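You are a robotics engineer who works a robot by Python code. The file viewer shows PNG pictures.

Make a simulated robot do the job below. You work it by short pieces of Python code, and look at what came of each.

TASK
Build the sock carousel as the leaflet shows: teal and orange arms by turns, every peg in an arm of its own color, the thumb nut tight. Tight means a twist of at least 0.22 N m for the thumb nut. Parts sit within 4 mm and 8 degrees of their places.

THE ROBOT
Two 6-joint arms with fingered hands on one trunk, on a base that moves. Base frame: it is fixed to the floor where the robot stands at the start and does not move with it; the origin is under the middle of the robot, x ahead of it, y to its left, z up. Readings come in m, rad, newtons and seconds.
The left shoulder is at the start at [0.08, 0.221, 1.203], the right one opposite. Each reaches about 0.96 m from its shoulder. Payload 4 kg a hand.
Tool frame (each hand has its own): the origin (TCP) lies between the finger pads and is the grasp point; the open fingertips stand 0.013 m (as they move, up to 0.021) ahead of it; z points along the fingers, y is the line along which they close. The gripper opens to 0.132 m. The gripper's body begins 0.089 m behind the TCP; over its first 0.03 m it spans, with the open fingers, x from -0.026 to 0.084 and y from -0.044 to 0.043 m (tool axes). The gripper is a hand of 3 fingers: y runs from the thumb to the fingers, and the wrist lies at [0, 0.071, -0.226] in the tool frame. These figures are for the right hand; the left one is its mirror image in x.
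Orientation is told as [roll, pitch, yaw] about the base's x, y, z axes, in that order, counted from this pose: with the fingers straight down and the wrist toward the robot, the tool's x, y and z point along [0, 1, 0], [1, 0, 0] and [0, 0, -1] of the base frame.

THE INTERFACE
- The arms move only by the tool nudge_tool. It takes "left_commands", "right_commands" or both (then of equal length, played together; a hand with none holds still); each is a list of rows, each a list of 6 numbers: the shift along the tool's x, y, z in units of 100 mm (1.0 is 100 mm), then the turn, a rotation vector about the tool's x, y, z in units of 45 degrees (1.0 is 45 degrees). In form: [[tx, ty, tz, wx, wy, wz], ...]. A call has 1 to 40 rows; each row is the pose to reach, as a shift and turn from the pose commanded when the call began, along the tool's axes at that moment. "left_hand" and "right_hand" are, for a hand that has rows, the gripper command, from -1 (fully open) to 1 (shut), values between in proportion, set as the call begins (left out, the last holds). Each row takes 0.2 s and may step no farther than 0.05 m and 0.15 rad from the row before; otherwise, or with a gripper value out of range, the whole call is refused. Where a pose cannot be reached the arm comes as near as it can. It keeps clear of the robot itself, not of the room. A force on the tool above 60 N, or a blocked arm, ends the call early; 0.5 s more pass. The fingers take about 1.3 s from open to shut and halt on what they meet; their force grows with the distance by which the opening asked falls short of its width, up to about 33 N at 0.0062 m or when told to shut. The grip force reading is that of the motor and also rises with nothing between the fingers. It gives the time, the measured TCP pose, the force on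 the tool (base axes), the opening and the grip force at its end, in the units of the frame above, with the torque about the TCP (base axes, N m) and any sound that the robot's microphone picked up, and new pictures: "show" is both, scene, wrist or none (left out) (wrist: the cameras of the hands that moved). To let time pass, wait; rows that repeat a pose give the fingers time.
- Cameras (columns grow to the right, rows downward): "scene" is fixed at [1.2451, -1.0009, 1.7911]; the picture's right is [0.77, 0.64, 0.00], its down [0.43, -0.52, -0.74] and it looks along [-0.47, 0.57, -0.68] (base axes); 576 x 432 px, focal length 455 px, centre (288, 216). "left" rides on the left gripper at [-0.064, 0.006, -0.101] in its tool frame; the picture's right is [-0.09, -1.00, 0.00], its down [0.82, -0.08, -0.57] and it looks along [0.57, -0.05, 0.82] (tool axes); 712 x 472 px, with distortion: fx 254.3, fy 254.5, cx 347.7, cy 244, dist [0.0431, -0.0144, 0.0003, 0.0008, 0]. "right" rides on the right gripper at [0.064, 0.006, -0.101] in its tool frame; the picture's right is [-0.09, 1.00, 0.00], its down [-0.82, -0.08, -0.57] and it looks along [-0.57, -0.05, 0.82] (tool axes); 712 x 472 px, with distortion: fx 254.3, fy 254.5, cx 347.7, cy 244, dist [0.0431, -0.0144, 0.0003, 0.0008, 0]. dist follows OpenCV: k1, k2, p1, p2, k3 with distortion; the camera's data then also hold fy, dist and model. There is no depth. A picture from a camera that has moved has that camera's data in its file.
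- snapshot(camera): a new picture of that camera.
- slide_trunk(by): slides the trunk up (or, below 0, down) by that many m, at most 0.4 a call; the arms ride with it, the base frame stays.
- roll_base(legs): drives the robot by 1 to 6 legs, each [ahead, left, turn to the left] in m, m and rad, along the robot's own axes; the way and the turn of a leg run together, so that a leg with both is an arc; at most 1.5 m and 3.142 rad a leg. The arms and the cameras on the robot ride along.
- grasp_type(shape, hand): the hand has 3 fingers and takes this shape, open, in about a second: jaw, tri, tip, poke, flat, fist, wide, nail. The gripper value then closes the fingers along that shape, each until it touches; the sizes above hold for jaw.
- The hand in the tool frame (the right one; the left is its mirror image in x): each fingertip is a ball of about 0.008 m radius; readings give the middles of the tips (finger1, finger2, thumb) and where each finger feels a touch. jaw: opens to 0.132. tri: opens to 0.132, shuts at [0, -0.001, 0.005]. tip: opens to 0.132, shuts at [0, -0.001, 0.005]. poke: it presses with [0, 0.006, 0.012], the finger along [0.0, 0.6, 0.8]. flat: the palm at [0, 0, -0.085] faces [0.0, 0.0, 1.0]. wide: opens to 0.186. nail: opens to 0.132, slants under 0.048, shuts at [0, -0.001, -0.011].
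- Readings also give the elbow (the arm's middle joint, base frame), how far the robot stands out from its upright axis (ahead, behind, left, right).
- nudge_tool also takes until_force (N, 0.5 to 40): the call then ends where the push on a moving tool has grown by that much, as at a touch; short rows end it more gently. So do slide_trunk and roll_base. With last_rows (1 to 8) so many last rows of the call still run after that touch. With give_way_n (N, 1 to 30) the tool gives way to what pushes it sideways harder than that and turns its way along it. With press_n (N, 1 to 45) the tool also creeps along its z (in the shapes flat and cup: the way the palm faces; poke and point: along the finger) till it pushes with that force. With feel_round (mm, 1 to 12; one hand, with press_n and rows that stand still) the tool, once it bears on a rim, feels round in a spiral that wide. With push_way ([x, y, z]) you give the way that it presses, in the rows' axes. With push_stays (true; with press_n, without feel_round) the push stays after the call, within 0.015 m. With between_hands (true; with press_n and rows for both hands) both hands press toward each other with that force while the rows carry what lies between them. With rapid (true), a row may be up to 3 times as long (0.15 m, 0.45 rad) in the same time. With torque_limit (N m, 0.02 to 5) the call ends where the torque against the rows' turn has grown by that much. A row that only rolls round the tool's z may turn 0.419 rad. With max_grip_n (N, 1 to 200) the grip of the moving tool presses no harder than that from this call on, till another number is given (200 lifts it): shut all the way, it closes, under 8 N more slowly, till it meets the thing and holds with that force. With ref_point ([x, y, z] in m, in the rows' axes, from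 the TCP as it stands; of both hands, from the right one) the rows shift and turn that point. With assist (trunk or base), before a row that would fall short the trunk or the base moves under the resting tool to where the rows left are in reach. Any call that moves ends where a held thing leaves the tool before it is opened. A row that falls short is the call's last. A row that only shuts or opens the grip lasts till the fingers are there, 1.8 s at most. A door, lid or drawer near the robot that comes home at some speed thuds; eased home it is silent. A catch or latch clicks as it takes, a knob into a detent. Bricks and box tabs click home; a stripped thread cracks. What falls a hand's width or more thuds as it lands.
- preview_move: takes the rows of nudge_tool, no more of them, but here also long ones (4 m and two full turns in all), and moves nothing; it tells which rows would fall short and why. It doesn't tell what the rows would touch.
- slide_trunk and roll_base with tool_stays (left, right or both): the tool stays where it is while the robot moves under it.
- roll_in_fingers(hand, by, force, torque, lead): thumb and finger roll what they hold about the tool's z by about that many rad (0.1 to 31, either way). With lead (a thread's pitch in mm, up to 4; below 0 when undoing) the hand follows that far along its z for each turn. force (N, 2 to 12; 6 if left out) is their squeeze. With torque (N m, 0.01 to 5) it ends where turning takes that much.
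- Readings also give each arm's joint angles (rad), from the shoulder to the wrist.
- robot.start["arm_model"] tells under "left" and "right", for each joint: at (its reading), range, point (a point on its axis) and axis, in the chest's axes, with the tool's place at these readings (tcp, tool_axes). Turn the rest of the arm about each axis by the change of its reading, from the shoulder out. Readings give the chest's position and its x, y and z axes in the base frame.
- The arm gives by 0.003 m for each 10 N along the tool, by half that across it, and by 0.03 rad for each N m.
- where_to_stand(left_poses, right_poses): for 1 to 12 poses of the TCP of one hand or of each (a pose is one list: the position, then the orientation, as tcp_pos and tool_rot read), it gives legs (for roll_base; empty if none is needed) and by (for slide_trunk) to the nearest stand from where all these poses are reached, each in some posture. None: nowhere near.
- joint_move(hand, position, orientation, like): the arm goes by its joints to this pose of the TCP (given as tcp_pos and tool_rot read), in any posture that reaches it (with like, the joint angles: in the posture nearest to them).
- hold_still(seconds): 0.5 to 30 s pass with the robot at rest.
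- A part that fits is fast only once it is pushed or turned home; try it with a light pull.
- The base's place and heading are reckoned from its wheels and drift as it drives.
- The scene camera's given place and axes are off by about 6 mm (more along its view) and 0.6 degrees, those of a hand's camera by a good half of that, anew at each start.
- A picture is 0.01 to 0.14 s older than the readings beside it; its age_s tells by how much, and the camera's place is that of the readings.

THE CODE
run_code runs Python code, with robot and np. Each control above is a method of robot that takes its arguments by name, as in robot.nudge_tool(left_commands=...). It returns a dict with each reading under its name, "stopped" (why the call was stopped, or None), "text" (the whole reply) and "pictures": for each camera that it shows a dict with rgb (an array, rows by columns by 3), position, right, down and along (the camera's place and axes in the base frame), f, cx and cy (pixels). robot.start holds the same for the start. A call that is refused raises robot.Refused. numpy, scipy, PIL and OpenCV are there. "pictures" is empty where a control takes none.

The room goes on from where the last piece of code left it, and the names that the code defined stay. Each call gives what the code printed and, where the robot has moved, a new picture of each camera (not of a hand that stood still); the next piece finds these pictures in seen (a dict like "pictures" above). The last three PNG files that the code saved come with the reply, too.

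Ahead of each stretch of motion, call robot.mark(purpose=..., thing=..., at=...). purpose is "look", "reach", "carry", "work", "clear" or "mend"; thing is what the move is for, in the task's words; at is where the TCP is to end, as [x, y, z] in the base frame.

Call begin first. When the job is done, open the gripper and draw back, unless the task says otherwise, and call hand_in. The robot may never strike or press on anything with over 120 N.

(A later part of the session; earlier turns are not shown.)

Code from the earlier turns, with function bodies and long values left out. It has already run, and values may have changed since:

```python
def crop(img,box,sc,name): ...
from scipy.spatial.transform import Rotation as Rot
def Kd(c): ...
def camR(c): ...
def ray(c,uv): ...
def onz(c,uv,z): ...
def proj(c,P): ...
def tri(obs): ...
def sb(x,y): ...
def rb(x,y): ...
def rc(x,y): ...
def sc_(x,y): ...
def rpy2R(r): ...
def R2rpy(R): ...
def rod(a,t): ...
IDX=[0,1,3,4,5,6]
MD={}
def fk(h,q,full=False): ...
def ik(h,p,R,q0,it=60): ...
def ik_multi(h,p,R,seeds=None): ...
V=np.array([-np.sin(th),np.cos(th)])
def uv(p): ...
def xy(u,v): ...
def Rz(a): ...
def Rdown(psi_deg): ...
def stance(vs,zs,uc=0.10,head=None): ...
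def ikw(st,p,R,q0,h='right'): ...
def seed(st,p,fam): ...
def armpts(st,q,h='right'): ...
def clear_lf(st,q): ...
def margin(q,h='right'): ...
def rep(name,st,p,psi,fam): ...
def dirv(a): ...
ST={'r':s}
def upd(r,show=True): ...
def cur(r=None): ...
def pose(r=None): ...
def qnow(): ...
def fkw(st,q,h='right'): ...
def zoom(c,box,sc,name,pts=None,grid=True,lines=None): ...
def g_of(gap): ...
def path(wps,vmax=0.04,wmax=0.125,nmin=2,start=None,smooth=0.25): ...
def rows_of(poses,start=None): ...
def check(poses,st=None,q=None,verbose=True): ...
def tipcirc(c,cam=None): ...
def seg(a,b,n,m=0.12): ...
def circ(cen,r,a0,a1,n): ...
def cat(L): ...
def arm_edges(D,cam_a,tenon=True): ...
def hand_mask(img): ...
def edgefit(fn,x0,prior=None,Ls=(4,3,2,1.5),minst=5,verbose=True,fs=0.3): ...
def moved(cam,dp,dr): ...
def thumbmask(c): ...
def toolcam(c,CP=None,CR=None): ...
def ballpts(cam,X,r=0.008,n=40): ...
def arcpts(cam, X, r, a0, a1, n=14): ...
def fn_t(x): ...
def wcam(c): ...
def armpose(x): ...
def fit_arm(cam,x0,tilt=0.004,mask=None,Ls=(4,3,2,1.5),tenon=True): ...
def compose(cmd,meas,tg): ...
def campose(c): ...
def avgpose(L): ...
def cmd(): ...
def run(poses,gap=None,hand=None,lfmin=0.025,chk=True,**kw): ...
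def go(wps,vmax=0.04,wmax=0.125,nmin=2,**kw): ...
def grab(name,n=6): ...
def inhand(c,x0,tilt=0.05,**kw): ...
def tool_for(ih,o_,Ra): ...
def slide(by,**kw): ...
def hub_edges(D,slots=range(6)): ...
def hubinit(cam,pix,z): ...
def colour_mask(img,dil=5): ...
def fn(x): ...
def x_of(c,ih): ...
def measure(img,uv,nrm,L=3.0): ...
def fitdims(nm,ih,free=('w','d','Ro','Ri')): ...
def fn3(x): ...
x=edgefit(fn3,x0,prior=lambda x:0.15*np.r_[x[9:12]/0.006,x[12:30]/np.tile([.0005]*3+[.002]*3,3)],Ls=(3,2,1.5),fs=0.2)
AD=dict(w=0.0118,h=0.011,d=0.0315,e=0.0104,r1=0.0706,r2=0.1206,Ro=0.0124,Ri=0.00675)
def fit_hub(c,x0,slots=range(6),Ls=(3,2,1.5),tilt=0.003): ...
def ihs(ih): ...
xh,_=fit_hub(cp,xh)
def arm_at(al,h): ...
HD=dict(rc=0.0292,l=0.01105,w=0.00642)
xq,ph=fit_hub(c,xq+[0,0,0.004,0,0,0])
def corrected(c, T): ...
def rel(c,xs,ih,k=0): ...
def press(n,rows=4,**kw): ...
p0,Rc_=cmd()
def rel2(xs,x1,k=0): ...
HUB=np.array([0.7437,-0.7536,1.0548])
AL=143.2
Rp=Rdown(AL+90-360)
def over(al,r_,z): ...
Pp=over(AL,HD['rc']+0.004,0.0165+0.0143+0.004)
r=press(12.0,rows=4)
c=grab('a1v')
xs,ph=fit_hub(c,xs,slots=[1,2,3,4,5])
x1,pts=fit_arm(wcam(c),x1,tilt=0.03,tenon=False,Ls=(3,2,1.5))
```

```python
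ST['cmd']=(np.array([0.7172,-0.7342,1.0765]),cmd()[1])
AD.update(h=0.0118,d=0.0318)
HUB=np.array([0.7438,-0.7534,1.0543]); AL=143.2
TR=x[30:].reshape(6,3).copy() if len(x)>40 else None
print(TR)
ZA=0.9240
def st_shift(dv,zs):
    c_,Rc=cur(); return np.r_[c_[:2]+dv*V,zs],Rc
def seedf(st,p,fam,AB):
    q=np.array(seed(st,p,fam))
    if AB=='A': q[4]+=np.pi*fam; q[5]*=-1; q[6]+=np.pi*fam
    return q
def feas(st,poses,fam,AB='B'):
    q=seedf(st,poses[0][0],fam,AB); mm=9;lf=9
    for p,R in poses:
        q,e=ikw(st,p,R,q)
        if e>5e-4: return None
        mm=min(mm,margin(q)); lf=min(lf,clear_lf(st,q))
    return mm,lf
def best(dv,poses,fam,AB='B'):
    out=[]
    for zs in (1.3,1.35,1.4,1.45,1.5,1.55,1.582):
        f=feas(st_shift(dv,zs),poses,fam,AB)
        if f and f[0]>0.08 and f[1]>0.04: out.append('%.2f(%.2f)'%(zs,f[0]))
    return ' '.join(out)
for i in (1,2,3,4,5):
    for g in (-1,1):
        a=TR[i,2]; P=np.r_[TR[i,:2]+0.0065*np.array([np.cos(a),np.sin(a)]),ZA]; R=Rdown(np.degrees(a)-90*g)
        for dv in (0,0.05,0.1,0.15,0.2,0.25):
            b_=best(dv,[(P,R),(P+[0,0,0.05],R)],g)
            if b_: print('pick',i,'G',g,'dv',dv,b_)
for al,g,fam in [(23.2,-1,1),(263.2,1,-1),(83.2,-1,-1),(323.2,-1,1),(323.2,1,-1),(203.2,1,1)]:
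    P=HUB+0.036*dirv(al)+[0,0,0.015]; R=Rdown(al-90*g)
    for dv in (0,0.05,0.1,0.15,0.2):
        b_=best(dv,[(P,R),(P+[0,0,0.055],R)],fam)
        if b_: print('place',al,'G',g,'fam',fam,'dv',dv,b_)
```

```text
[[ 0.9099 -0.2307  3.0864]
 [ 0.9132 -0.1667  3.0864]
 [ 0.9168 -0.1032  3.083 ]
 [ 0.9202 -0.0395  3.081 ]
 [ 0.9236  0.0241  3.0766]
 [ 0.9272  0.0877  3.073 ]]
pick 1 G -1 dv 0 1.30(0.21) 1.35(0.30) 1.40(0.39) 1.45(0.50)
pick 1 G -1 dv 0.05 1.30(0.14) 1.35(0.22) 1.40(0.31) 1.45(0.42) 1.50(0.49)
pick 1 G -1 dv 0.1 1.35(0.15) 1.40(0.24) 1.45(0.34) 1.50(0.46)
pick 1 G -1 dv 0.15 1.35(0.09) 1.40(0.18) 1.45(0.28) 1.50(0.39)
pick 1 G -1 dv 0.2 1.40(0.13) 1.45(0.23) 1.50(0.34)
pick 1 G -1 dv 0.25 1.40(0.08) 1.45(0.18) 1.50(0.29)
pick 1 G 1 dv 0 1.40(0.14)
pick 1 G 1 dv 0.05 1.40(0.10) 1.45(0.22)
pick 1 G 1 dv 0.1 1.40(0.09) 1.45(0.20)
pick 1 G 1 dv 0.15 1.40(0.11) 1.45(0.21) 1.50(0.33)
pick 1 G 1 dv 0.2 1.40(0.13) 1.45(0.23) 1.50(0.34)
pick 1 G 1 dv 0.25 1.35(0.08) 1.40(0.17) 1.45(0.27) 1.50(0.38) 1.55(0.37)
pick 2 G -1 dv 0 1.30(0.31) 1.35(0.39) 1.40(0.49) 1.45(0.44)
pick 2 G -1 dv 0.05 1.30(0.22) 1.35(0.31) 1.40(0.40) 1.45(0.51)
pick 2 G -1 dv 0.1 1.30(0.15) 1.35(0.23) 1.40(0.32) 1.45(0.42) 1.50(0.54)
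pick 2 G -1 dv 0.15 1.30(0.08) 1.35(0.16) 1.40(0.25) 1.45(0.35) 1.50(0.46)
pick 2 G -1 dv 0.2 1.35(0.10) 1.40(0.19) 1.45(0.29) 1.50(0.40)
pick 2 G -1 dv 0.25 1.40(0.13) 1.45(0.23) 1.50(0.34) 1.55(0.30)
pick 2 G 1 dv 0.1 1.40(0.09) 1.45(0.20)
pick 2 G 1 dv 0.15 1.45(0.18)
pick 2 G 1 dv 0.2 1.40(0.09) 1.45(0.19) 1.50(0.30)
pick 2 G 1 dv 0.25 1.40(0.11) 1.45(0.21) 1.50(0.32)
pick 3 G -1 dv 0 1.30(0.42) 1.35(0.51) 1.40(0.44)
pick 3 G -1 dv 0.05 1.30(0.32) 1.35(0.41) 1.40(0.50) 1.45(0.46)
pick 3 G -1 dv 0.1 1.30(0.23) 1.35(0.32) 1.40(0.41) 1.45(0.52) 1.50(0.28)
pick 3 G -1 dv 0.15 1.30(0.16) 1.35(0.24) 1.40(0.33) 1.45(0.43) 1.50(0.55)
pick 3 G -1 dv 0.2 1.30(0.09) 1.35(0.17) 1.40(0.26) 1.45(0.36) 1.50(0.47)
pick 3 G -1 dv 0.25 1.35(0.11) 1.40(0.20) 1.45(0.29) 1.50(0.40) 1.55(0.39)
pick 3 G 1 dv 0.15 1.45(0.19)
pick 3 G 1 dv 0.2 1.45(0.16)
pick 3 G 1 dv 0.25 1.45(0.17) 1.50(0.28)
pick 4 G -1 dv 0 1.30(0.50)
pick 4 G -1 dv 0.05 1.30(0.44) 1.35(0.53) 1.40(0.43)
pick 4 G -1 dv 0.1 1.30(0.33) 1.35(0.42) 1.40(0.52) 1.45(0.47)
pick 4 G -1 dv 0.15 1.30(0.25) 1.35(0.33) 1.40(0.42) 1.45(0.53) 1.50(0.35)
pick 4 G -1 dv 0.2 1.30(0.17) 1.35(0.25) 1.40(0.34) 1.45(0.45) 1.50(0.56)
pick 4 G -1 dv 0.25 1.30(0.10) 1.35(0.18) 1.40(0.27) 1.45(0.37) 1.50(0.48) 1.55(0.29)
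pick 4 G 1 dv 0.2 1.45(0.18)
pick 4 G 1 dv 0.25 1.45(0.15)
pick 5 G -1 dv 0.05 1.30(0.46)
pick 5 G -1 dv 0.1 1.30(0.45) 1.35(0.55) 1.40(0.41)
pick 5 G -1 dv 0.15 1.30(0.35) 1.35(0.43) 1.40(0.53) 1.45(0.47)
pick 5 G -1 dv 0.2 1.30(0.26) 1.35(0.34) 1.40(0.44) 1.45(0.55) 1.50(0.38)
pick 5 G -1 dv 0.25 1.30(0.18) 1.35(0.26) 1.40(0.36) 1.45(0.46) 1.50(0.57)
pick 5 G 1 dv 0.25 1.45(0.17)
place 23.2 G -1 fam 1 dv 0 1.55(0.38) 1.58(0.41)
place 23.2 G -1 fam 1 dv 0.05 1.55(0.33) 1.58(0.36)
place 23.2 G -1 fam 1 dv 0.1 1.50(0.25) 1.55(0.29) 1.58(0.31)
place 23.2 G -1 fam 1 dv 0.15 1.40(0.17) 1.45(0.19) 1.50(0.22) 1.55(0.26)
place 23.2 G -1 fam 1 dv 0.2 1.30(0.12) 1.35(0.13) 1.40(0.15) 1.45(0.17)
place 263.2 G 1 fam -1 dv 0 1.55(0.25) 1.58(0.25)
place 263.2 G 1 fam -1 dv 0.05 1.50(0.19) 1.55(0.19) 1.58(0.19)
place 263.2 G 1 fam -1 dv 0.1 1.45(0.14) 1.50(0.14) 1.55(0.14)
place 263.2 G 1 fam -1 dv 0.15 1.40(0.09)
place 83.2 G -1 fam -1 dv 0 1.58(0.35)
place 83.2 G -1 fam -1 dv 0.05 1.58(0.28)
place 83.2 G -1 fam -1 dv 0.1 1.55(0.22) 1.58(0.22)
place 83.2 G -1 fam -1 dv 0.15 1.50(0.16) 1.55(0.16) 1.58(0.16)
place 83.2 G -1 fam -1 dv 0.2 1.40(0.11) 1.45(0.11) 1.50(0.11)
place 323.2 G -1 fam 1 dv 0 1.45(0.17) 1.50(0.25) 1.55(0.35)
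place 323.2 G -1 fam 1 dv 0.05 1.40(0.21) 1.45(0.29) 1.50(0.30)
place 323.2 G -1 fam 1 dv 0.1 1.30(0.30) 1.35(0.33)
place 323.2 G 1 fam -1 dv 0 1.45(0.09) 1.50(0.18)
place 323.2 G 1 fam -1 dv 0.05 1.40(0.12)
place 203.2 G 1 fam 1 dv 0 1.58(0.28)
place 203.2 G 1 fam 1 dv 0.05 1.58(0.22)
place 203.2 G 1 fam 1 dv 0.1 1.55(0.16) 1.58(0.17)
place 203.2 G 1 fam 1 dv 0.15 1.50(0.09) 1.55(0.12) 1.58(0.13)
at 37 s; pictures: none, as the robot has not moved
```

```python
def roll(dxy,dth=0.0):
    b0=np.array(ST['r']['robot x, y, heading']); d_=Rz(b0[2])[:2,:2].T@np.array(dxy)
    legs=[[float(d_[0]),float(d_[1]),0.0]]+([[0,0,float(dth)]] if dth else [])
    r=upd(robot.roll_base(legs=legs)); b1=np.array(r['robot x, y, heading']); M=Rz(b1[2]-b0[2])
    ST['cmd']=(M@(cmd()[0]-np.r_[b0[:2],0])+np.r_[b1[:2],0],M@cmd()[1])
    print('   read-cmd mm',((pose()[0]-cmd()[0])*1e3).round(1)); return r
def pickpose(xa,g,xoff=0.0065,ztop=0.0008):
    o_,Ra=armpose(xa); R=Rdown(np.degrees(xa[3])-90*g)
    return o_+xoff*dirv(np.degrees(xa[3]))+[0,0,ztop]+R@[0,0.0003,0],R
def tray_arm(i): return np.r_[TR[i,:2],ZA,TR[i,2],0,0]
P5,R5=pickpose(tray_arm(5),-1)
sh=np.r_[0.10*V,0]; dz=-0.20
robot.mark(purpose='clear',thing='teal arm',at=(cmd()[0]+[0,0,0.05]).tolist())
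wps=[(cmd()[0]+[0.005,0,0.07],cmd()[1]),([0.88,-0.48,1.17],Rdown(-122)),(P5-sh+[0,0,0.05-dz],R5)]
ps=path(wps,vmax=0.047,start=cmd()); check(ps)
robot.mark(purpose='reach',thing='teal arm',at=P5.tolist())
r=run(ps,gap=0.028)
r=roll(sh[:2])
r=slide(dz)
c=grab('a2h'); xa,pts=fit_arm(wcam(c),tray_arm(5),tilt=0.002,Ls=(8,5,3,2,1.5)); print(xa,xa-tray_arm(5))
zoom(c,(260,120,450,345),5,'a.png',pts=pts)
```

```text
check n=20 err=0.0001 margin=0.11 leaflet=0.089 dq=0.13 qend=[ 0.38  0.95  0.75 -2.51  1.39 -1.14]
check n=20 err=0.0001 margin=0.11 leaflet=0.089 dq=0.13 qend=[ 0.38  0.95  0.75 -2.51  1.39 -1.14]
t=42.7 stop=None tcp=[0.9039, -0.0097, 1.1712] rot=[0.003, 0.002, -1.639] F=[0.2, -0.1, -0.5] M=[0.02, 0.01, 0.0] gap=0.0276 grip=0.0 base=[0.0649, -0.2211, 0.762] chest=[0.0718, -0.2166, 1.5828] q=[0.384, 0.918, 0.0, 0.806, -2.51, 1.412, -1.134]
    right joints allow a turn about the tool's z of : [0.524, -0.349]
   read-cmd mm [-1.1  1.2 -3.6] mrad [ 2. -3.  0.]
t=44.6 stop=None tcp=[0.9218, 0.0887, 1.1724] rot=[0.002, 0.001, -1.637] F=[-0.2, -1.2, 0.0] M=[0.02, 0.0, 0.0] gap=0.0276 grip=0.1 base=[0.0835, -0.1207, 0.757] chest=[0.0873, -0.1185, 1.5814] q=[0.384, 0.918, 0.0, 0.808, -2.512, 1.414, -1.133]
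   read-cmd mm [-2.9  3.4 -2.4]
t=47.8 stop=None tcp=[0.9206, 0.0891, 0.9722] rot=[0.001, 0.001, -1.637] F=[0.1, -0.9, 0.0] M=[0.02, -0.01, -0.02] gap=0.0276 grip=0.0 base=[0.0835, -0.121, 0.757] chest=[0.088, -0.1192, 1.3833] q=[0.382, 0.922, 0.0, 0.799, -2.512, 1.41, -1.134]
fit n=131 med=0.20 in=0.94
[0.9346 0.0851 0.9252 3.0844 0.0091 0.0008] [ 0.0074 -0.0026  0.0012  0.0113  0.0091  0.0008]
at 48 s; pictures: scene, right, left, a.png
```

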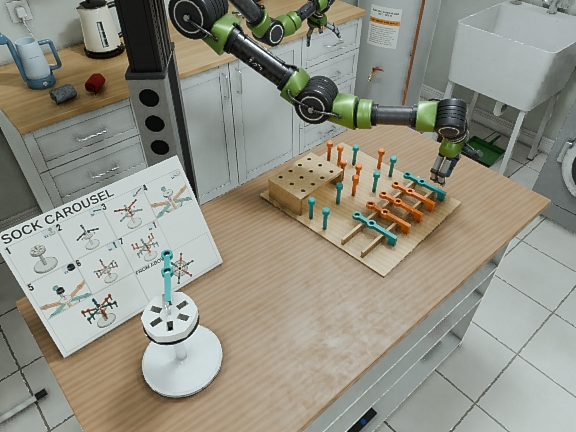

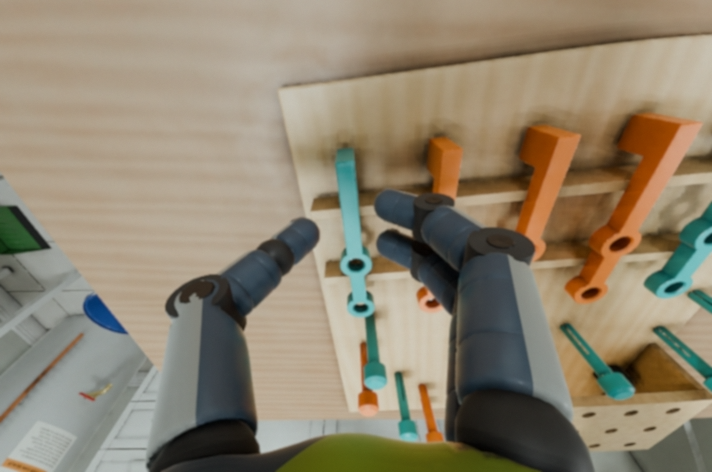

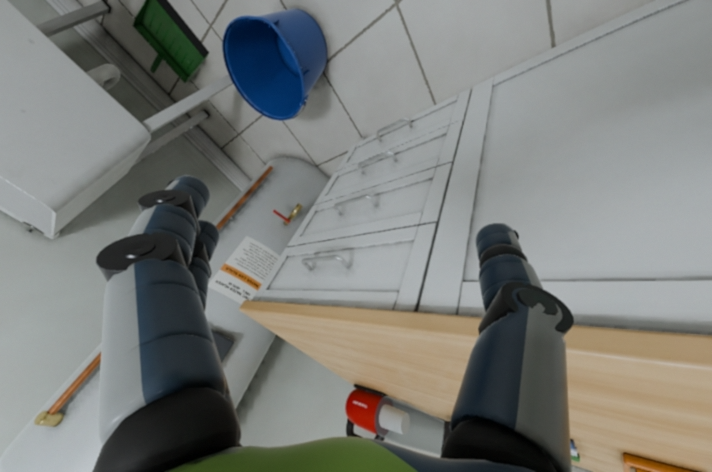

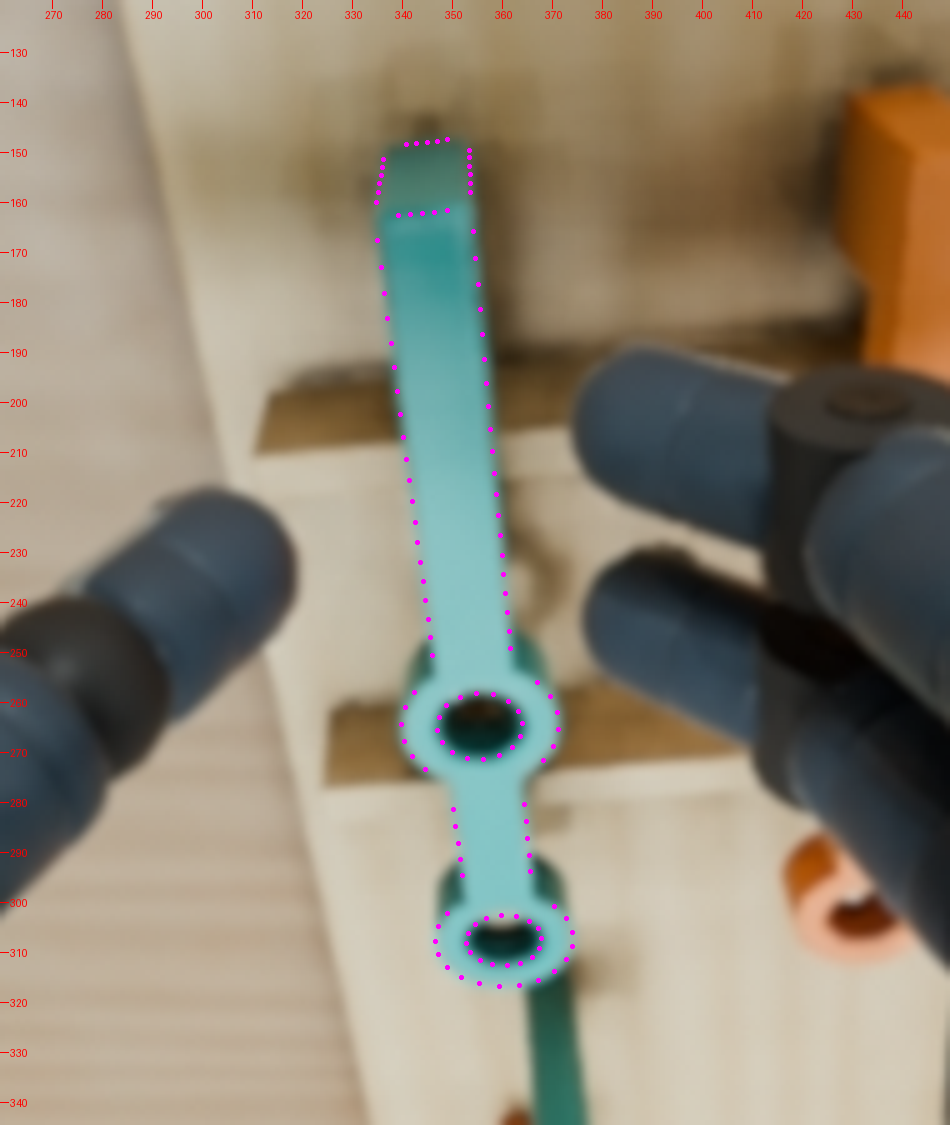

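```python
def sync(c):
    p,R=avgpose([c['read'],campose(c)]); R=avgpose([(p,R),(p,R),cmd()])[1]
    print('sync',((p-cmd()[0])*1e3).round(1)); ST['cmd']=(p,R); c['cmd']=cmd(); c['tcp']=(p,R); c['avg']=(p,R)
sync(c)
xa,pts=fit_arm(wcam(c),xa+[-0.003,0.003,-0.002,0,0,0],tilt=0.002,Ls=(4,3,2,1.5)); print(xa)
def pick_arm(c,xa,g,name,grip=12,xoff=0.0065):
    P,R=corrected(c,pickpose(xa,g,xoff))
    r=go([(P+[0,0,0.018],R),(P,R)],vmax=0.02,gap=0.024)
    assert not r['stopped'] and abs(r['right_ft_force'][2])<3
    r=run([cmd()],hand=1.0,max_grip_n=grip,chk=False)
    c2=grab(name); ih,pts=inhand(c2,xa,Ls=(6,4,3,2,1.5),tenon=(g<0)); print(ihs(ih))
    zoom(c2,(280,100 if g<0 else 0,430,385 if g<0 else 300),4.5,'a.png',pts=pts)
    return ih
IH=pick_arm(c,xa,-1,'a2g')
```

```text
sync [-4.2  3.5 -2.7]
fit n=131 med=0.19 in=0.93
[0.9304 0.0887 0.9226 3.0845 0.0095 0.0014]
check n=5 err=0.0001 margin=0.35 leaflet=0.269 dq=0.08 qend=[ 0.38  0.97  0.56 -2.48  1.26 -1.26]
t=49.1 stop=None tcp=[0.9262, 0.0887, 0.9236] rot=[-0.001, -0.003, -1.629] F=[-0.1, 0.2, -0.7] M=[0.03, -0.04, 0.02] gap=0.0241 grip=0.1 base=[0.0835, -0.121, 0.757] chest=[0.0882, -0.119, 1.3832] q=[0.386, 0.963, 0.0, 0.576, -2.485, 1.276, -1.253]
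    right joints allow a turn about the tool's z of : [0.698, -0.175]
   read-cmd mm [ 2.3 -0.   0.2] mrad [-3.  1. -1.]
t=50.3 stop=None tcp=[0.9263, 0.0888, 0.9234] rot=[0.001, -0.001, -1.629] F=[-0.4, -0.3, -0.4] M=[0.01, 0.0, -0.04] gap=0.0089 grip=12.3 base=[0.0835, -0.121, 0.757] chest=[0.0883, -0.1189, 1.3832] q=[0.386, 0.963, 0.0, 0.578, -2.484, 1.276, -1.253]
    left_mean force : [-0.01, -0.33, -0.03]
    right_mean force : [0.05, -0.06, 0.14]
    right_touch : [[0.0122, 0.0061, 0.0054], [-0.0111, 0.0053, 0.005], [0.0, -0.0067, 0.0034]]
    right joints allow a turn about the tool's z of : [0.698, -0.175]
   read-cmd mm [2.4 0.1 0. ] mrad [-1. -1. -1.]
fit n=118 med=0.17 in=0.90
o=[ 5.6 -1.7  1.2] rv=[ 0.021 -0.001  0.013] bottom=[ 5.6 -2.4 33. ]
at 50 s; pictures: scene, right, a.png
```

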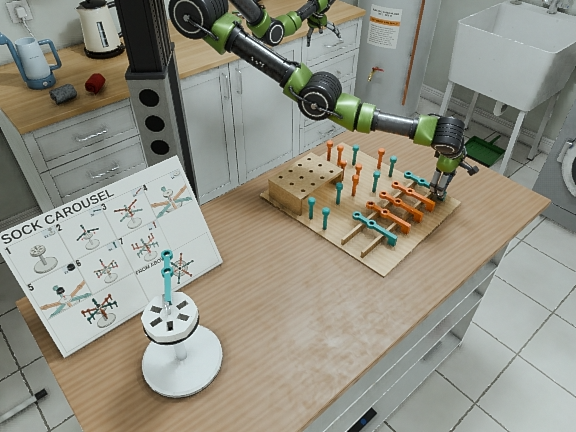

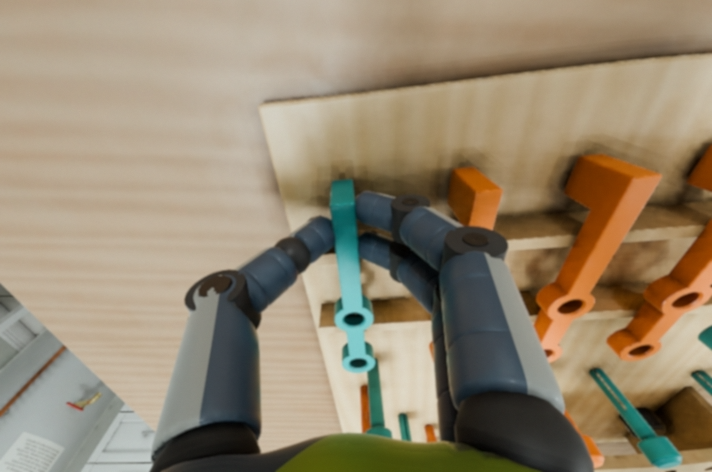

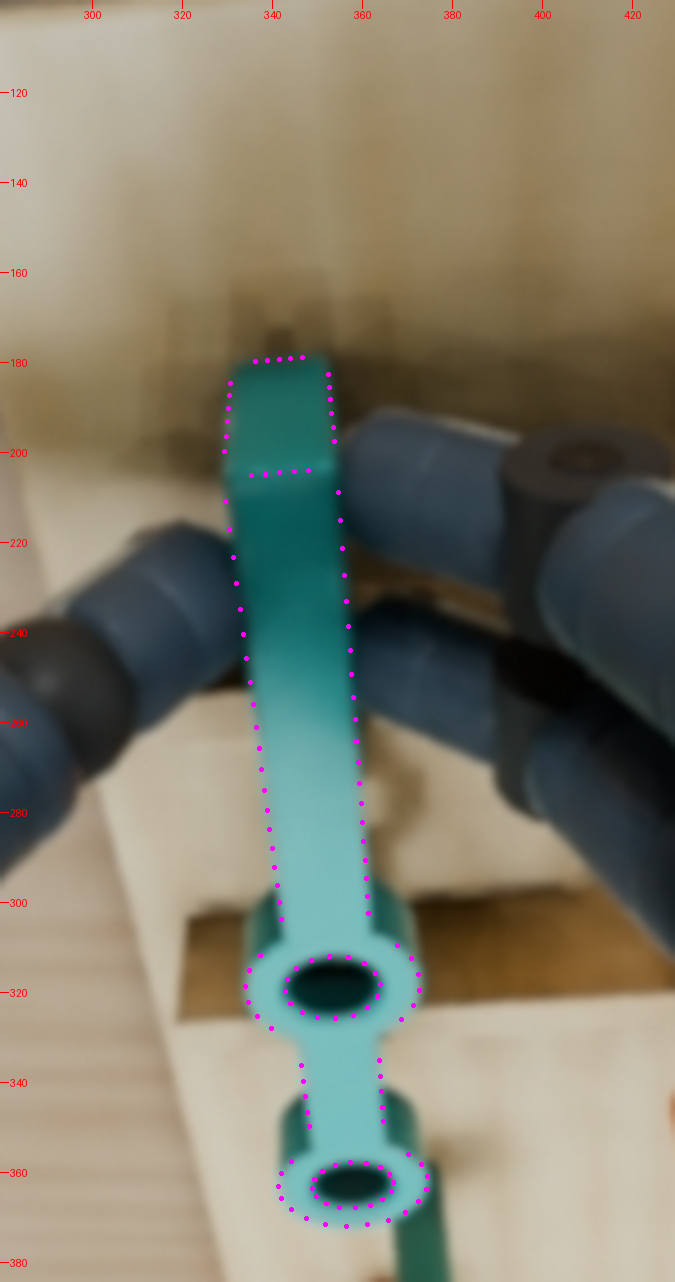

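```python
HUB=np.array([0.7438,-0.7534,1.0543])
def arm_at(al,h): return HUB+HD['rc']*dirv(al)+[0,0,AD['h']+h],Rz(np.radians(al))
robot.mark(purpose='carry',thing='teal arm',at=tool_for(IH,*arm_at(AL-120,0))[0].tolist())
r=slide(0.16)
def simjoint(q0,q1,ih=None,n=11,st=None):
    st=cur() if st is None else st
    a=fkw(st,q0)[0]; b=fkw(st,q1)[0]; d=(b-a)/np.linalg.norm(b-a)
    for t in np.linspace(0,1,n):
        q=q0+(q1-q0)*t; p,R=fkw(st,q); w=p-a; dv=np.linalg.norm(w-d*np.clip(w@d,0,np.linalg.norm(b-a)))
        tip=p+R@(ih[0]+ih[1]@[0.133,0,0]) if ih else p
        print(round(t,1),p,R[:,2],'tip',tip,'dev %.2f lf %.2f'%(dv,clear_lf(st,q)))
T=tool_for(IH,*arm_at(AL-120,0.075)); Tm=(np.array([0.83,-0.60,1.16]),T[1])
q1,e=ikw(cur(),*Tm,seedf(cur(),Tm[0],1,'B')); print(q1,e,qnow())
simjoint(qnow(),q1,IH)
q2,e=ikw(cur(),*T,q1); print(q2,e); simjoint(qnow(),q2,IH)
```

```text
t=52.9 stop=None tcp=[0.9257, 0.0891, 1.0826] rot=[0.001, -0.001, -1.629] F=[1.0, -0.3, -0.6] M=[-0.01, -0.01, -0.05] gap=0.0087 grip=12.0 base=[0.0835, -0.121, 0.757] chest=[0.0894, -0.1185, 1.5431] q=[0.386, 0.963, 0.0, 0.574, -2.484, 1.272, -1.255]
    right_touch : [[0.0129, 0.0049, 0.0042], [-0.0103, 0.0052, 0.0053], [0.0002, -0.0058, 0.004]]
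[ 1.3098  0.6917  0.      1.3126 -0.3661 -1.4281 -2.5974] 5.966769378616712e-06 [ 0.386  0.963  0.     0.574 -2.484  1.272 -1.255]
0.0 [0.926  0.0863 1.0844] [-0.      0.0002 -1.    ] tip [0.799  0.0972 1.0833] dev 0.00 lf 0.36
0.1 [1.0159 0.0714 1.1257] [ 0.2769  0.2177 -0.9359] tip [0.8974 0.1098 1.0985] dev 0.10 lf 0.34
0.2 [1.0973 0.0139 1.1838] [ 0.5547  0.2776 -0.7843] tip [1.0019 0.0865 1.1407] dev 0.20 lf 0.32
0.3 [ 1.155  -0.0844  1.2416] [ 0.7666  0.1775 -0.6171] tip [1.0956 0.0187 1.1959] dev 0.29 lf 0.29
0.4 [ 1.178  -0.2099  1.2836] [ 0.8649 -0.0323 -0.501 ] tip [ 1.1624 -0.0889  1.2468] dev 0.34 lf 0.27
0.5 [ 1.1639 -0.3422  1.3002] [ 0.8365 -0.2692 -0.4773] tip [ 1.1921 -0.2198  1.2785] dev 0.34 lf 0.24
0.6 [ 1.118  -0.4602  1.2896] [ 0.7042 -0.4483 -0.5505] tip [ 1.1835 -0.3511  1.2827] dev 0.30 lf 0.21
0.7 [ 1.0511 -0.5479  1.2583] [ 0.5134 -0.5094 -0.6906] tip [ 1.1435 -0.4602  1.2609] dev 0.24 lf 0.19
0.8 [ 0.9755 -0.598   1.2179] [ 0.3123 -0.433  -0.8455] tip [ 1.0841 -0.5316  1.2228] dev 0.16 lf 0.16
0.9 [ 0.9003 -0.6124  1.1816] [ 0.1347 -0.2403 -0.9613] tip [ 1.0166 -0.5602  1.1838] dev 0.07 lf 0.14
1.0 [ 0.83 -0.6   1.16] [-0.0095  0.0186 -0.9998] tip [ 0.9478 -0.5514  1.1588] dev 0.00 lf 0.11
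[ 1.5414  0.8118  0.      1.0372 -0.2436 -1.2149 -2.7631] 1.519287323618943e-05
0.0 [0.926  0.0863 1.0844] [-0.      0.0002 -1.    ] tip [0.799  0.0972 1.0833] dev 0.00 lf 0.36
0.1 [1.0178 0.0568 1.1227] [ 0.2589  0.2168 -0.9413] tip [0.8988 0.0949 1.0976] dev 0.10 lf 0.34
0.2 [ 1.1018 -0.0166  1.1756] [ 0.5306  0.2733 -0.8024] tip [1.005  0.0556 1.1349] dev 0.21 lf 0.32
0.3 [ 1.161  -0.1318  1.2278] [ 0.7421  0.1661 -0.6494] tip [ 1.1001 -0.0292  1.1829] dev 0.30 lf 0.29
0.4 [ 1.1826 -0.2747  1.2652] [ 0.8376 -0.0525 -0.5437] tip [ 1.1661 -0.1545  1.2264] dev 0.36 lf 0.26
0.5 [ 1.1625 -0.4239  1.279 ] [ 0.7992 -0.2962 -0.523 ] tip [ 1.1909 -0.3026  1.2519] dev 0.36 lf 0.23
0.6 [ 1.1061 -0.5571  1.2678] [ 0.651  -0.4761 -0.5912] tip [ 1.1726 -0.4494  1.2526] dev 0.33 lf 0.20
0.7 [ 1.0261 -0.6577  1.2375] [ 0.4465 -0.5315 -0.7198] tip [ 1.1195 -0.5712  1.2302] dev 0.25 lf 0.17
0.8 [ 0.9373 -0.7185  1.1987] [ 0.2448 -0.4456 -0.8611] tip [ 1.0463 -0.6527  1.1944] dev 0.17 lf 0.15
0.9 [ 0.8516 -0.7422  1.1637] [ 0.0883 -0.2446 -0.9656] tip [ 0.9677 -0.6899  1.16  ] dev 0.08 lf 0.12
1.0 [ 0.775  -0.738   1.1423] [-0.0095  0.0186 -0.9998] tip [ 0.8929 -0.6895  1.1411] dev 0.00 lf 0.10
at 53 s; pictures: scene, right, left
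```

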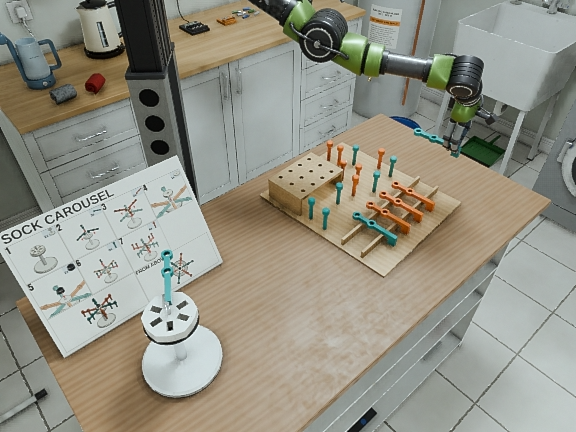

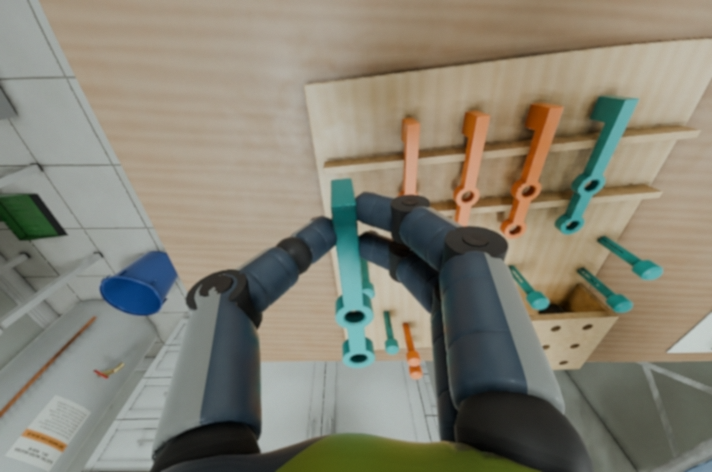

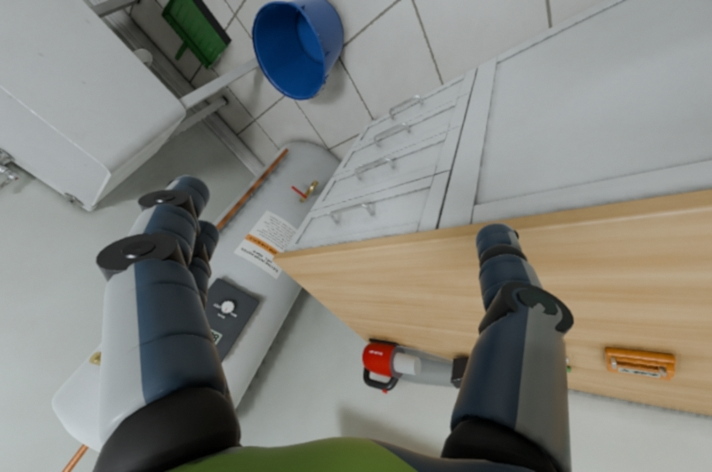

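```python
def jmove(T,q):
    r=upd(robot.joint_move(hand='right',position=[float(v) for v in T[0]],orientation=R2rpy(T[1]).tolist(),like=[float(v) for v in q]))
    ST['cmd']=(np.array(T[0]),T[1]); print('   read-cmd mm',((pose()[0]-cmd()[0])*1e3).round(1)); return r
r=jmove(Tm,q1)
assert not r['stopped']
T=tool_for(IH,*arm_at(AL-120,0.045))
r=go([(T[0]+[0.01,0.02,0.03],T[1]),T],vmax=0.04)
c=grab('a2p')
xh=np.r_[HUB,np.radians(AL),0,0]
zoom(c,(230,40,470,280),5,'a.png',pts=proj(wcam(c),hub_edges(HD)[0]@Rz(xh[3]).T+HUB))
```

```text
Traceback (most recent call last):
  File "code44", line 5, in <module>
    r=jmove(Tm,q1)
  File "code44", line 3, in jmove
    r=upd(robot.joint_move(hand='right',position=[float(v) for v in T[0]],orientation=R2rpy(T[1]).tolist(),like=[float(v) for v in q]))
          ~~~~~~~~~~~~~~~~^^^^^^^^^^^^^^^^^^^^^^^^^^^^^^^^^^^^^^^^^^^^^^^^^^^^^^^^^^^^^^^^^^^^^^^^^^^^^^^^^^^^^^^^^^^^^^^^^^^^^^^^^^^^
Refused: it found no way there; nothing moved
at 53 s; pictures: scene
```

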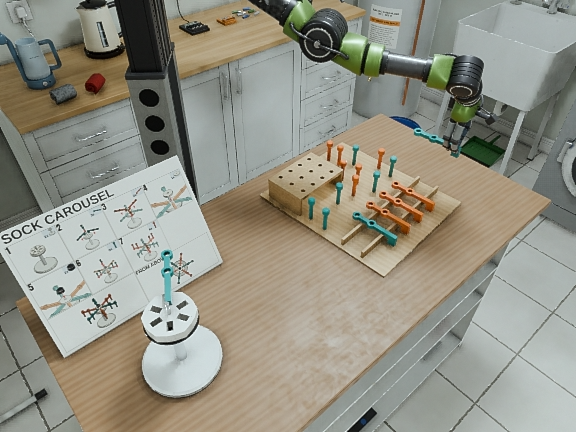

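```python
from scipy.optimize import minimize
def resample(PP,vmax=0.047,wmax=0.142,ra=1.5):
    d=[max(np.linalg.norm(b[0]-a[0])/vmax,np.linalg.norm(Rot.from_matrix(b[1]@a[1].T).as_rotvec())/wmax) for a,b in zip(PP[:-1],PP[1:])]
    T=np.r_[0,np.cumsum(np.maximum(d,1e-9))]; L=T[-1]; n=int(np.ceil(L+ra))
    tt=np.linspace(0,n,n*20+1); vv=np.minimum(1,np.minimum(tt,n-tt)/ra); ss=np.r_[0,np.cumsum((vv[1:]+vv[:-1])/2)]; ss*=L/ss[-1]
    from scipy.spatial.transform import Slerp
    sl=Slerp(T,Rot.from_matrix(np.array([p[1] for p in PP]))); P=np.array([p[0] for p in PP])
    return [(np.array([np.interp(ss[20*i],T,P[:,k]) for k in range(3)]),sl(min(ss[20*i],T[-1])).as_matrix()) for i in range(1,n+1)]
def jpath(T,fam,AB,ih=None,st=None,start=None,q0=None,zfloor=None,tail=None,free=(1,3),lfmin=0.07):
    st=cur() if st is None else st; start=cmd() if start is None else start
    qa,e=ikw(st,*start,qnow() if q0 is None else q0); qb,e2=ikw(st,*T,seedf(st,T[0],fam,AB)); assert e<1e-3 and e2<1e-3,(e,e2)
    free=list(free); nf=len(free)
    def Q(x,ts):
        q=qa+(qb-qa)*ts[:,None]; q[:,free]+=np.sin(np.pi*ts)[:,None]*x[:nf]+np.sin(2*np.pi*ts)[:,None]*x[nf:]; return q
    ts=np.linspace(0,1,17); rg=MD['right']['rg']
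    def cost(x):
        qs=Q(x,ts); F=[fkw(st,q) for q in qs]; P=np.array([f[0] for f in F])
        zl=start[0][2]+(T[0][2]-start[0][2])*ts+0.03*np.sin(np.pi*ts)
        low=P[:,2]
        if ih: low=np.minimum(low,[(p+R@(ih[0]+ih[1]@[0.133,0,0]))[2] for p,R in F])
        c_=np.sum(np.linalg.norm(np.diff(P,axis=0),axis=1)**2)*16+300*np.sum(np.maximum(0,zl-low)**2)
        c_+=300*sum(max(0,lfmin-clear_lf(st,q))**2 for q in qs[1:-1:2])+30*sum(max(0,0.12-margin(q))**2 for q in qs[1:-1])+0.05*x@x
        return c_
    x=minimize(cost,np.zeros(2*nf),method='BFGS',options=dict(maxiter=25,gtol=1e-3)).x
    qs=Q(x,np.linspace(0,1,161)); PP=[fkw(st,q) for q in qs]; PP[0]=start; PP[-1]=T
    print('jpath bump',x,'lf %.3f'%min(clear_lf(st,q) for q in qs[::8]),'margin %.2f'%min(margin(q) for q in qs),'qb',qb[IDX])
    if tail is not None: PP+= [(T[0]+(tail-T[0])*t,T[1]) for t in np.linspace(0.1,1,10)]
    return resample(PP),qb
Th=tool_for(IH,*arm_at(AL-120,0.075)); T=tool_for(IH,*arm_at(AL-120,0.045))
ps,qb=jpath(Th,1,'B',IH,tail=T[0]); print(len(ps))
for p,R in ps[::3]: print(p,R[:,2],p+R@(IH[0]+IH[1]@[0.133,0,0]))
check(ps)
print(robot.preview_move(right_commands=rows_of(ps,cmd())))
```

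```text
jpath bump [-0.1286  0.0367  0.2993 -0.4946] lf 0.074 margin 0.19 qb [ 1.5414  0.8117  1.0374 -0.2436 -1.215  -2.7631]
29
[0.9364 0.0859 1.0866] [ 0.015   0.0355 -0.9993] [0.8098 0.1001 1.0842]
[1.0381 0.0268 1.1192] [ 0.2113  0.2299 -0.95  ] [0.9229 0.0794 1.1052]
[ 1.1204 -0.0812  1.1446] [ 0.4648  0.2132 -0.8594] [1.0347 0.0098 1.1197]
[ 1.1635 -0.2125  1.1625] [ 0.6608  0.0526 -0.7487] [ 1.1199 -0.097   1.1308]
[ 1.1528 -0.3501  1.1796] [ 0.75   -0.1715 -0.6388] [ 1.1562 -0.2265  1.1488]
[ 1.0884 -0.4727  1.1954] [ 0.7246 -0.3844 -0.5721] [ 1.1346 -0.3559  1.1737]
[ 0.9904 -0.5721  1.202 ] [ 0.6071 -0.5324 -0.5898] [ 1.0706 -0.4734  1.1938]
[ 0.8832 -0.6568  1.1812] [ 0.3953 -0.5374 -0.7449] [ 0.9886 -0.5851  1.184 ]
[ 0.8178 -0.7142  1.1443] [ 0.1561 -0.2996 -0.9412] [ 0.934  -0.6618  1.1458]
[ 0.775  -0.7381  1.1279] [-0.0095  0.0186 -0.9998] [ 0.8929 -0.6895  1.1267]
check n=29 err=0.0001 margin=0.21 leaflet=0.074 dq=0.13 qend=[ 1.54  0.8   0.98 -0.25 -1.14 -2.74]
{'stopped': None, 'text': 'right hand would fall short: row 5, 6, 7 (row 5: the arm is stretched; short by 0.035 m and 0.105 rad; another posture of the arm reaches the last pose; with assist the robot looks for a place from which the rows are in reach)\nright fingertips at the last pose, as now bent (base frame): [[0.762, -0.733, 1.108], [0.784, -0.723, 1.107], [0.783, -0.75, 1.11]]', 'right hand would fall short': 'row 5, 6, 7 (row 5: the arm is stretched; short by 0.035 m and 0.105 rad; another posture of the arm reaches the last pose; with assist the robot looks for a place from which the rows are in reach)', 'right fingertips at the last pose, as now bent (base frame)': [[0.762, -0.733, 1.108], [0.784, -0.723, 1.107], [0.783, -0.75, 1.11]], 'pictures': {}}
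at 53 s; pictures: scene
```

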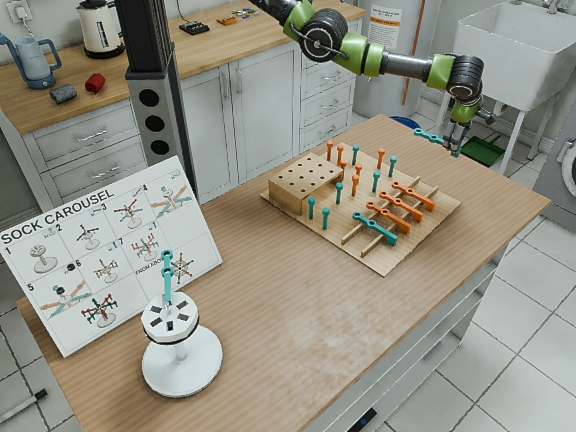

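```python
def jpath(T,fam,AB,ih=None,st=None,start=None,q0=None,tail=None,free=(1,3),lfmin=0.07,lift=0.03):
    st=cur() if st is None else st; start=cmd() if start is None else start
    qa,e=ikw(st,*start,qnow() if q0 is None else q0); qb,e2=ikw(st,*T,seedf(st,T[0],fam,AB)); assert e<1e-3 and e2<1e-3,(e,e2)
    free=list(free); nf=len(free)
    def Q(x,ts):
        q=qa+(qb-qa)*ts[:,None]; q[:,free]+=np.sin(np.pi*ts)[:,None]*x[:nf]+np.sin(2*np.pi*ts)[:,None]*x[nf:]; return q
    ts=np.linspace(0,1,17)
    def cost(x):
        qs=Q(x,ts); F=[fkw(st,q) for q in qs]; P=np.array([f[0] for f in F])
        zl=start[0][2]+(T[0][2]-start[0][2])*ts+lift*np.sin(np.pi*ts)
        low=P[:,2]
        if ih: low=np.minimum(low,[(p+R@(ih[0]+ih[1]@[0.133,0,0]))[2] for p,R in F])
        c_=np.sum(np.linalg.norm(np.diff(P,axis=0),axis=1)**2)*16+300*np.sum(np.maximum(0,zl-low)**2)
        c_+=300*sum(max(0,lfmin-clear_lf(st,q))**2 for q in qs[1:-1:2])+30*sum(max(0,0.12-margin(q))**2 for q in qs[1:-1])+0.3*x[:nf]@x[:nf]+3*x[nf:]@x[nf:]
        c_+=10*np.sum(np.maximum(0,np.minimum(0.8,qa[3]+(qb[3]-qa[3])*ts+0.3*np.sin(np.pi*ts))-qs[:,3])**2)
        return c_
    x=minimize(cost,np.zeros(2*nf),method='BFGS',options=dict(maxiter=25,gtol=1e-3)).x
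    qs=Q(x,np.linspace(0,1,161)); PP=[fkw(st,q) for q in qs]; PP[0]=start; PP[-1]=T
    print('jpath bump',x,'lf %.3f'%min(clear_lf(st,q) for q in qs[::8]),'margin %.2f'%min(margin(q) for q in qs),'qb',qb[IDX])
    if tail is not None: PP+= [(T[0]+(tail-T[0])*t,T[1]) for t in np.linspace(0.1,1,10)]
    return resample(PP),qb
ps,qb=jpath(Th,1,'B',IH,tail=T[0]); print(len(ps))
for p,R in ps[::3]: print(p,R[:,2],p+R@(IH[0]+IH[1]@[0.133,0,0]))
check(ps)
print(robot.preview_move(right_commands=rows_of(ps,cmd()))['text'])
```

```text
jpath bump [-0.2363  0.3178  0.029  -0.0124] lf 0.100 margin 0.24 qb [ 1.5414  0.8117  1.0374 -0.2436 -1.215  -2.7631]
30
[0.9337 0.0874 1.0859] [ 0.029   0.0314 -0.9991] [0.807  0.1005 1.0817]
[1.0185 0.055  1.1229] [ 0.3105  0.2361 -0.9208] [0.9014 0.0953 1.0926]
[ 1.0918 -0.0238  1.1772] [ 0.6006  0.2796 -0.7491] [1.0001 0.0513 1.1304]
[ 1.1334 -0.1434  1.2271] [ 0.8078  0.1514 -0.5696] [ 1.0804 -0.0383  1.1782]
[ 1.1368 -0.2776  1.2549] [ 0.8835 -0.0697 -0.4633] [ 1.1265 -0.1571  1.2148]
[ 1.1082 -0.4119  1.2578] [ 0.8386 -0.3039 -0.4521] [ 1.1389 -0.2911  1.2314]
[ 1.0529 -0.5361  1.2379] [ 0.6914 -0.485  -0.5355] [ 1.1197 -0.4283  1.2247]
[ 0.974  -0.6418  1.1995] [ 0.4615 -0.544  -0.7008] [ 1.0693 -0.5572  1.1952]
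[ 0.8799 -0.713   1.157 ] [ 0.2018 -0.3968 -0.8954] [ 0.9923 -0.6532  1.1547]
[ 0.7915 -0.7376  1.1407] [ 0.0154 -0.0602 -0.9981] [ 0.9093 -0.689   1.1385]
check n=30 err=0.0001 margin=0.25 leaflet=0.099 dq=0.11 qend=[ 1.54  0.8   0.98 -0.25 -1.14 -2.74]
every row is in reach
right fingertips at the last pose, as now bent (base frame): [[0.762, -0.733, 1.108], [0.784, -0.723, 1.107], [0.783, -0.75, 1.11]]
at 53 s; pictures: scene
```

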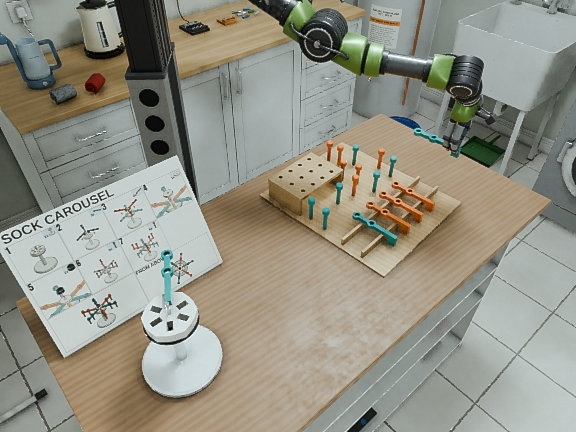

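```python
Th=tool_for(IH,*arm_at(AL-120,0.065))
ps,qb=jpath(Th,1,'B',IH)
r=run(ps)
c=grab('a2p')
xh=np.r_[HUB,np.radians(AL),0,0]
zoom(c,(220,10,470,260),4.5,'a.png',pts=proj(wcam(c),hub_edges(HD)[0]@Rz(xh[3]).T+HUB))
```

```text
jpath bump [-0.2357  0.3173  0.0291 -0.0126] lf 0.098 margin 0.25 qb [ 1.5414  0.8061  1.0185 -0.2459 -1.1912 -2.7568]
check n=29 err=0.0001 margin=0.25 leaflet=0.098 dq=0.11 qend=[ 1.54  0.81  1.02 -0.25 -1.19 -2.76]
t=57.6 stop=None tcp=[1.1016, -0.4321, 1.2478] rot=[0.42, 1.033, -3.05] F=[0.6, -0.6, 0.0] M=[-0.02, 0.0, 0.01] gap=0.0087 grip=11.9 base=[0.0835, -0.121, 0.757] chest=[0.0874, -0.1198, 1.5421] q=[0.984, 0.646, 0.0, 1.122, -1.307, -0.003, -2.047]
    right_touch : [[0.0115, 0.005, 0.0046], [-0.011, 0.0047, 0.0051], [-0.0003, -0.0071, 0.0043]]
    right hand out of reach, approached as far as the arm can : row 17 (row 17: the arm can't take that pose from this posture; short by 0.032 m and 0.087 rad)
    right joints allow a turn about the tool's z of : [0.0, 0.0]
   read-cmd mm [326.6 306.  115.5] mrad [-888. -727.  899.]
at 58 s; pictures: scene, right, a.png
```

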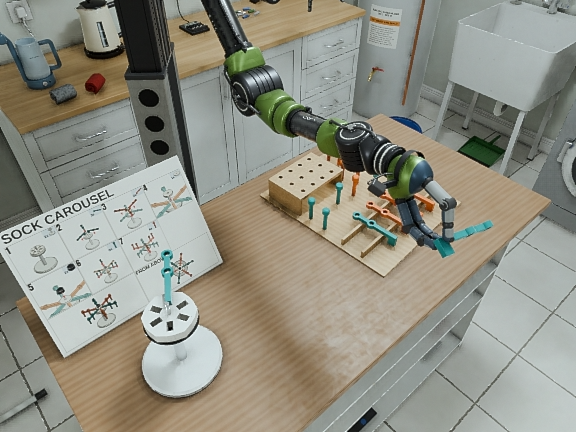

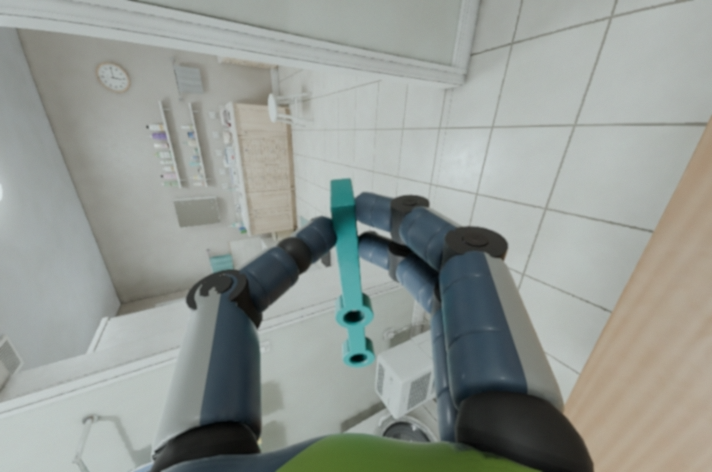

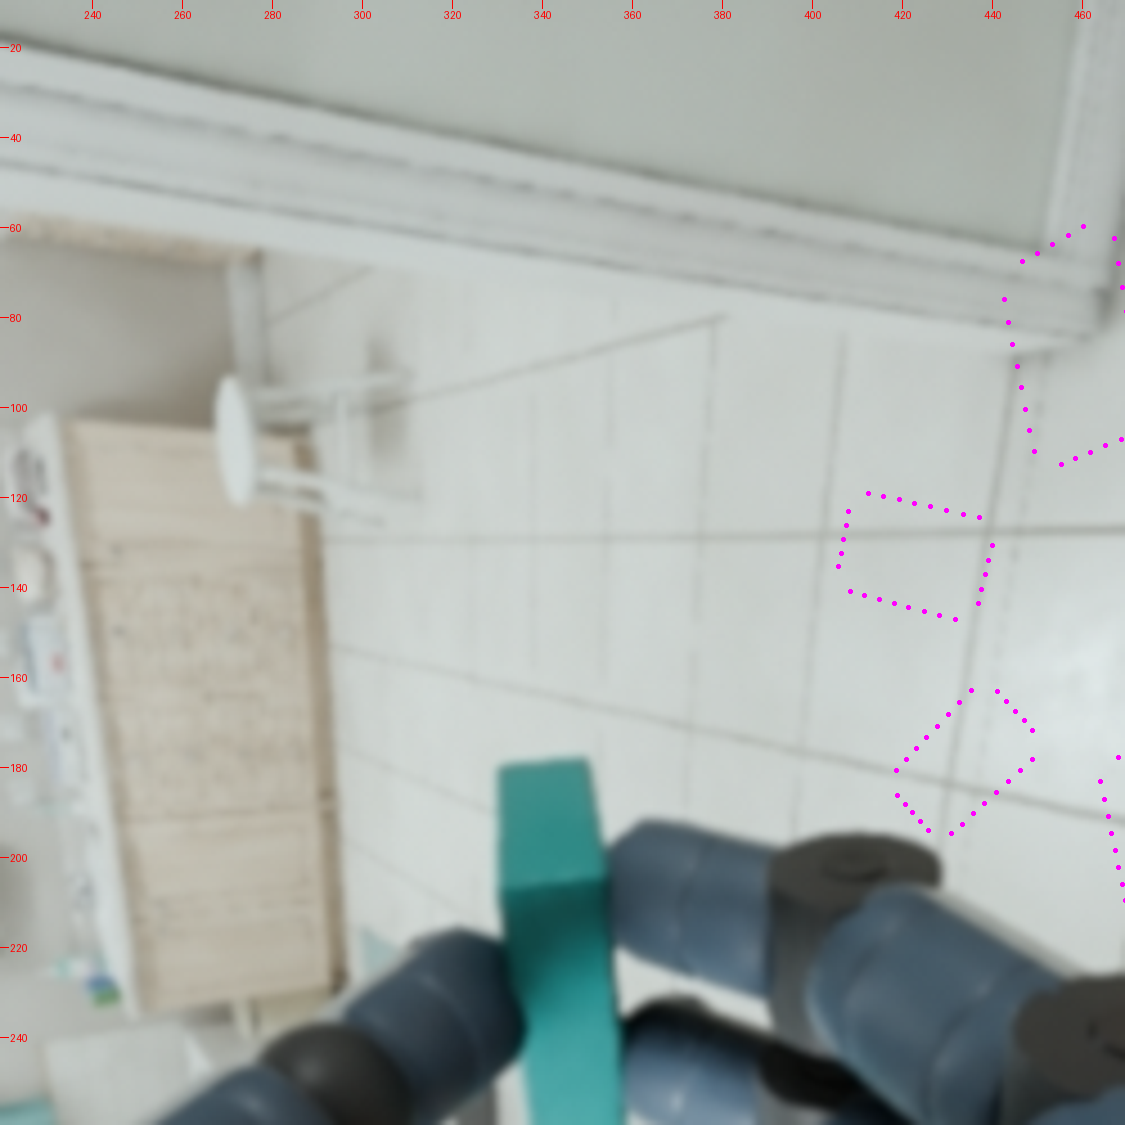

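```python
_run=run
def run(poses,**kw):
    r=_run(poses,**kw)
    if any('out of reach' in k for k in r):
        ST['cmd']=pose(); raise RuntimeError('fell short')
    return r
ST['cmd']=pose()
Th=tool_for(IH,*arm_at(AL-120,0.075))
simjoint(qnow(),qb,IH,n=6)
r=jmove(Th,qb)
c=grab('a2p')
zoom(c,(220,10,470,260),4.5,'a.png',pts=proj(wcam(c),hub_edges(HD)[0]@Rz(xh[3]).T+HUB))
```

```text
0.0 [ 1.0998 -0.4345  1.2497] [ 0.8198 -0.3301 -0.4678] tip [ 1.1358 -0.3146  1.2261] dev 0.00 lf 0.17
0.2 [ 1.055 -0.557  1.237] [ 0.6629 -0.4912 -0.565 ] tip [ 1.1251 -0.4512  1.2255] dev 0.06 lf 0.15
0.4 [ 0.9895 -0.651   1.2083] [ 0.4599 -0.5325 -0.7106] tip [ 1.0839 -0.5656  1.204 ] dev 0.09 lf 0.13
0.6 [ 0.9148 -0.7104  1.1741] [ 0.2593 -0.4416 -0.8589] tip [ 1.0238 -0.6444  1.1719] dev 0.08 lf 0.12
0.8 [ 0.8408 -0.737   1.1453] [ 0.0979 -0.2419 -0.9654] tip [ 0.9567 -0.6841  1.1427] dev 0.04 lf 0.11
1.0 [ 0.7731 -0.7389  1.1308] [-0.0092  0.0198 -0.9998] tip [ 0.891  -0.6903  1.1296] dev 0.00 lf 0.10
Traceback (most recent call last):
  File "code48", line 11, in <module>
    r=jmove(Th,qb)
  File "code44", line 3, in jmove
    r=upd(robot.joint_move(hand='right',position=[float(v) for v in T[0]],orientation=R2rpy(T[1]).tolist(),like=[float(v) for v in q]))
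          ~~~~~~~~~~~~~~~~^^^^^^^^^^^^^^^^^^^^^^^^^^^^^^^^^^^^^^^^^^^^^^^^^^^^^^^^^^^^^^^^^^^^^^^^^^^^^^^^^^^^^^^^^^^^^^^^^^^^^^^^^^^^
Refused: it found no way there; nothing moved
at 58 s; pictures: scene
```

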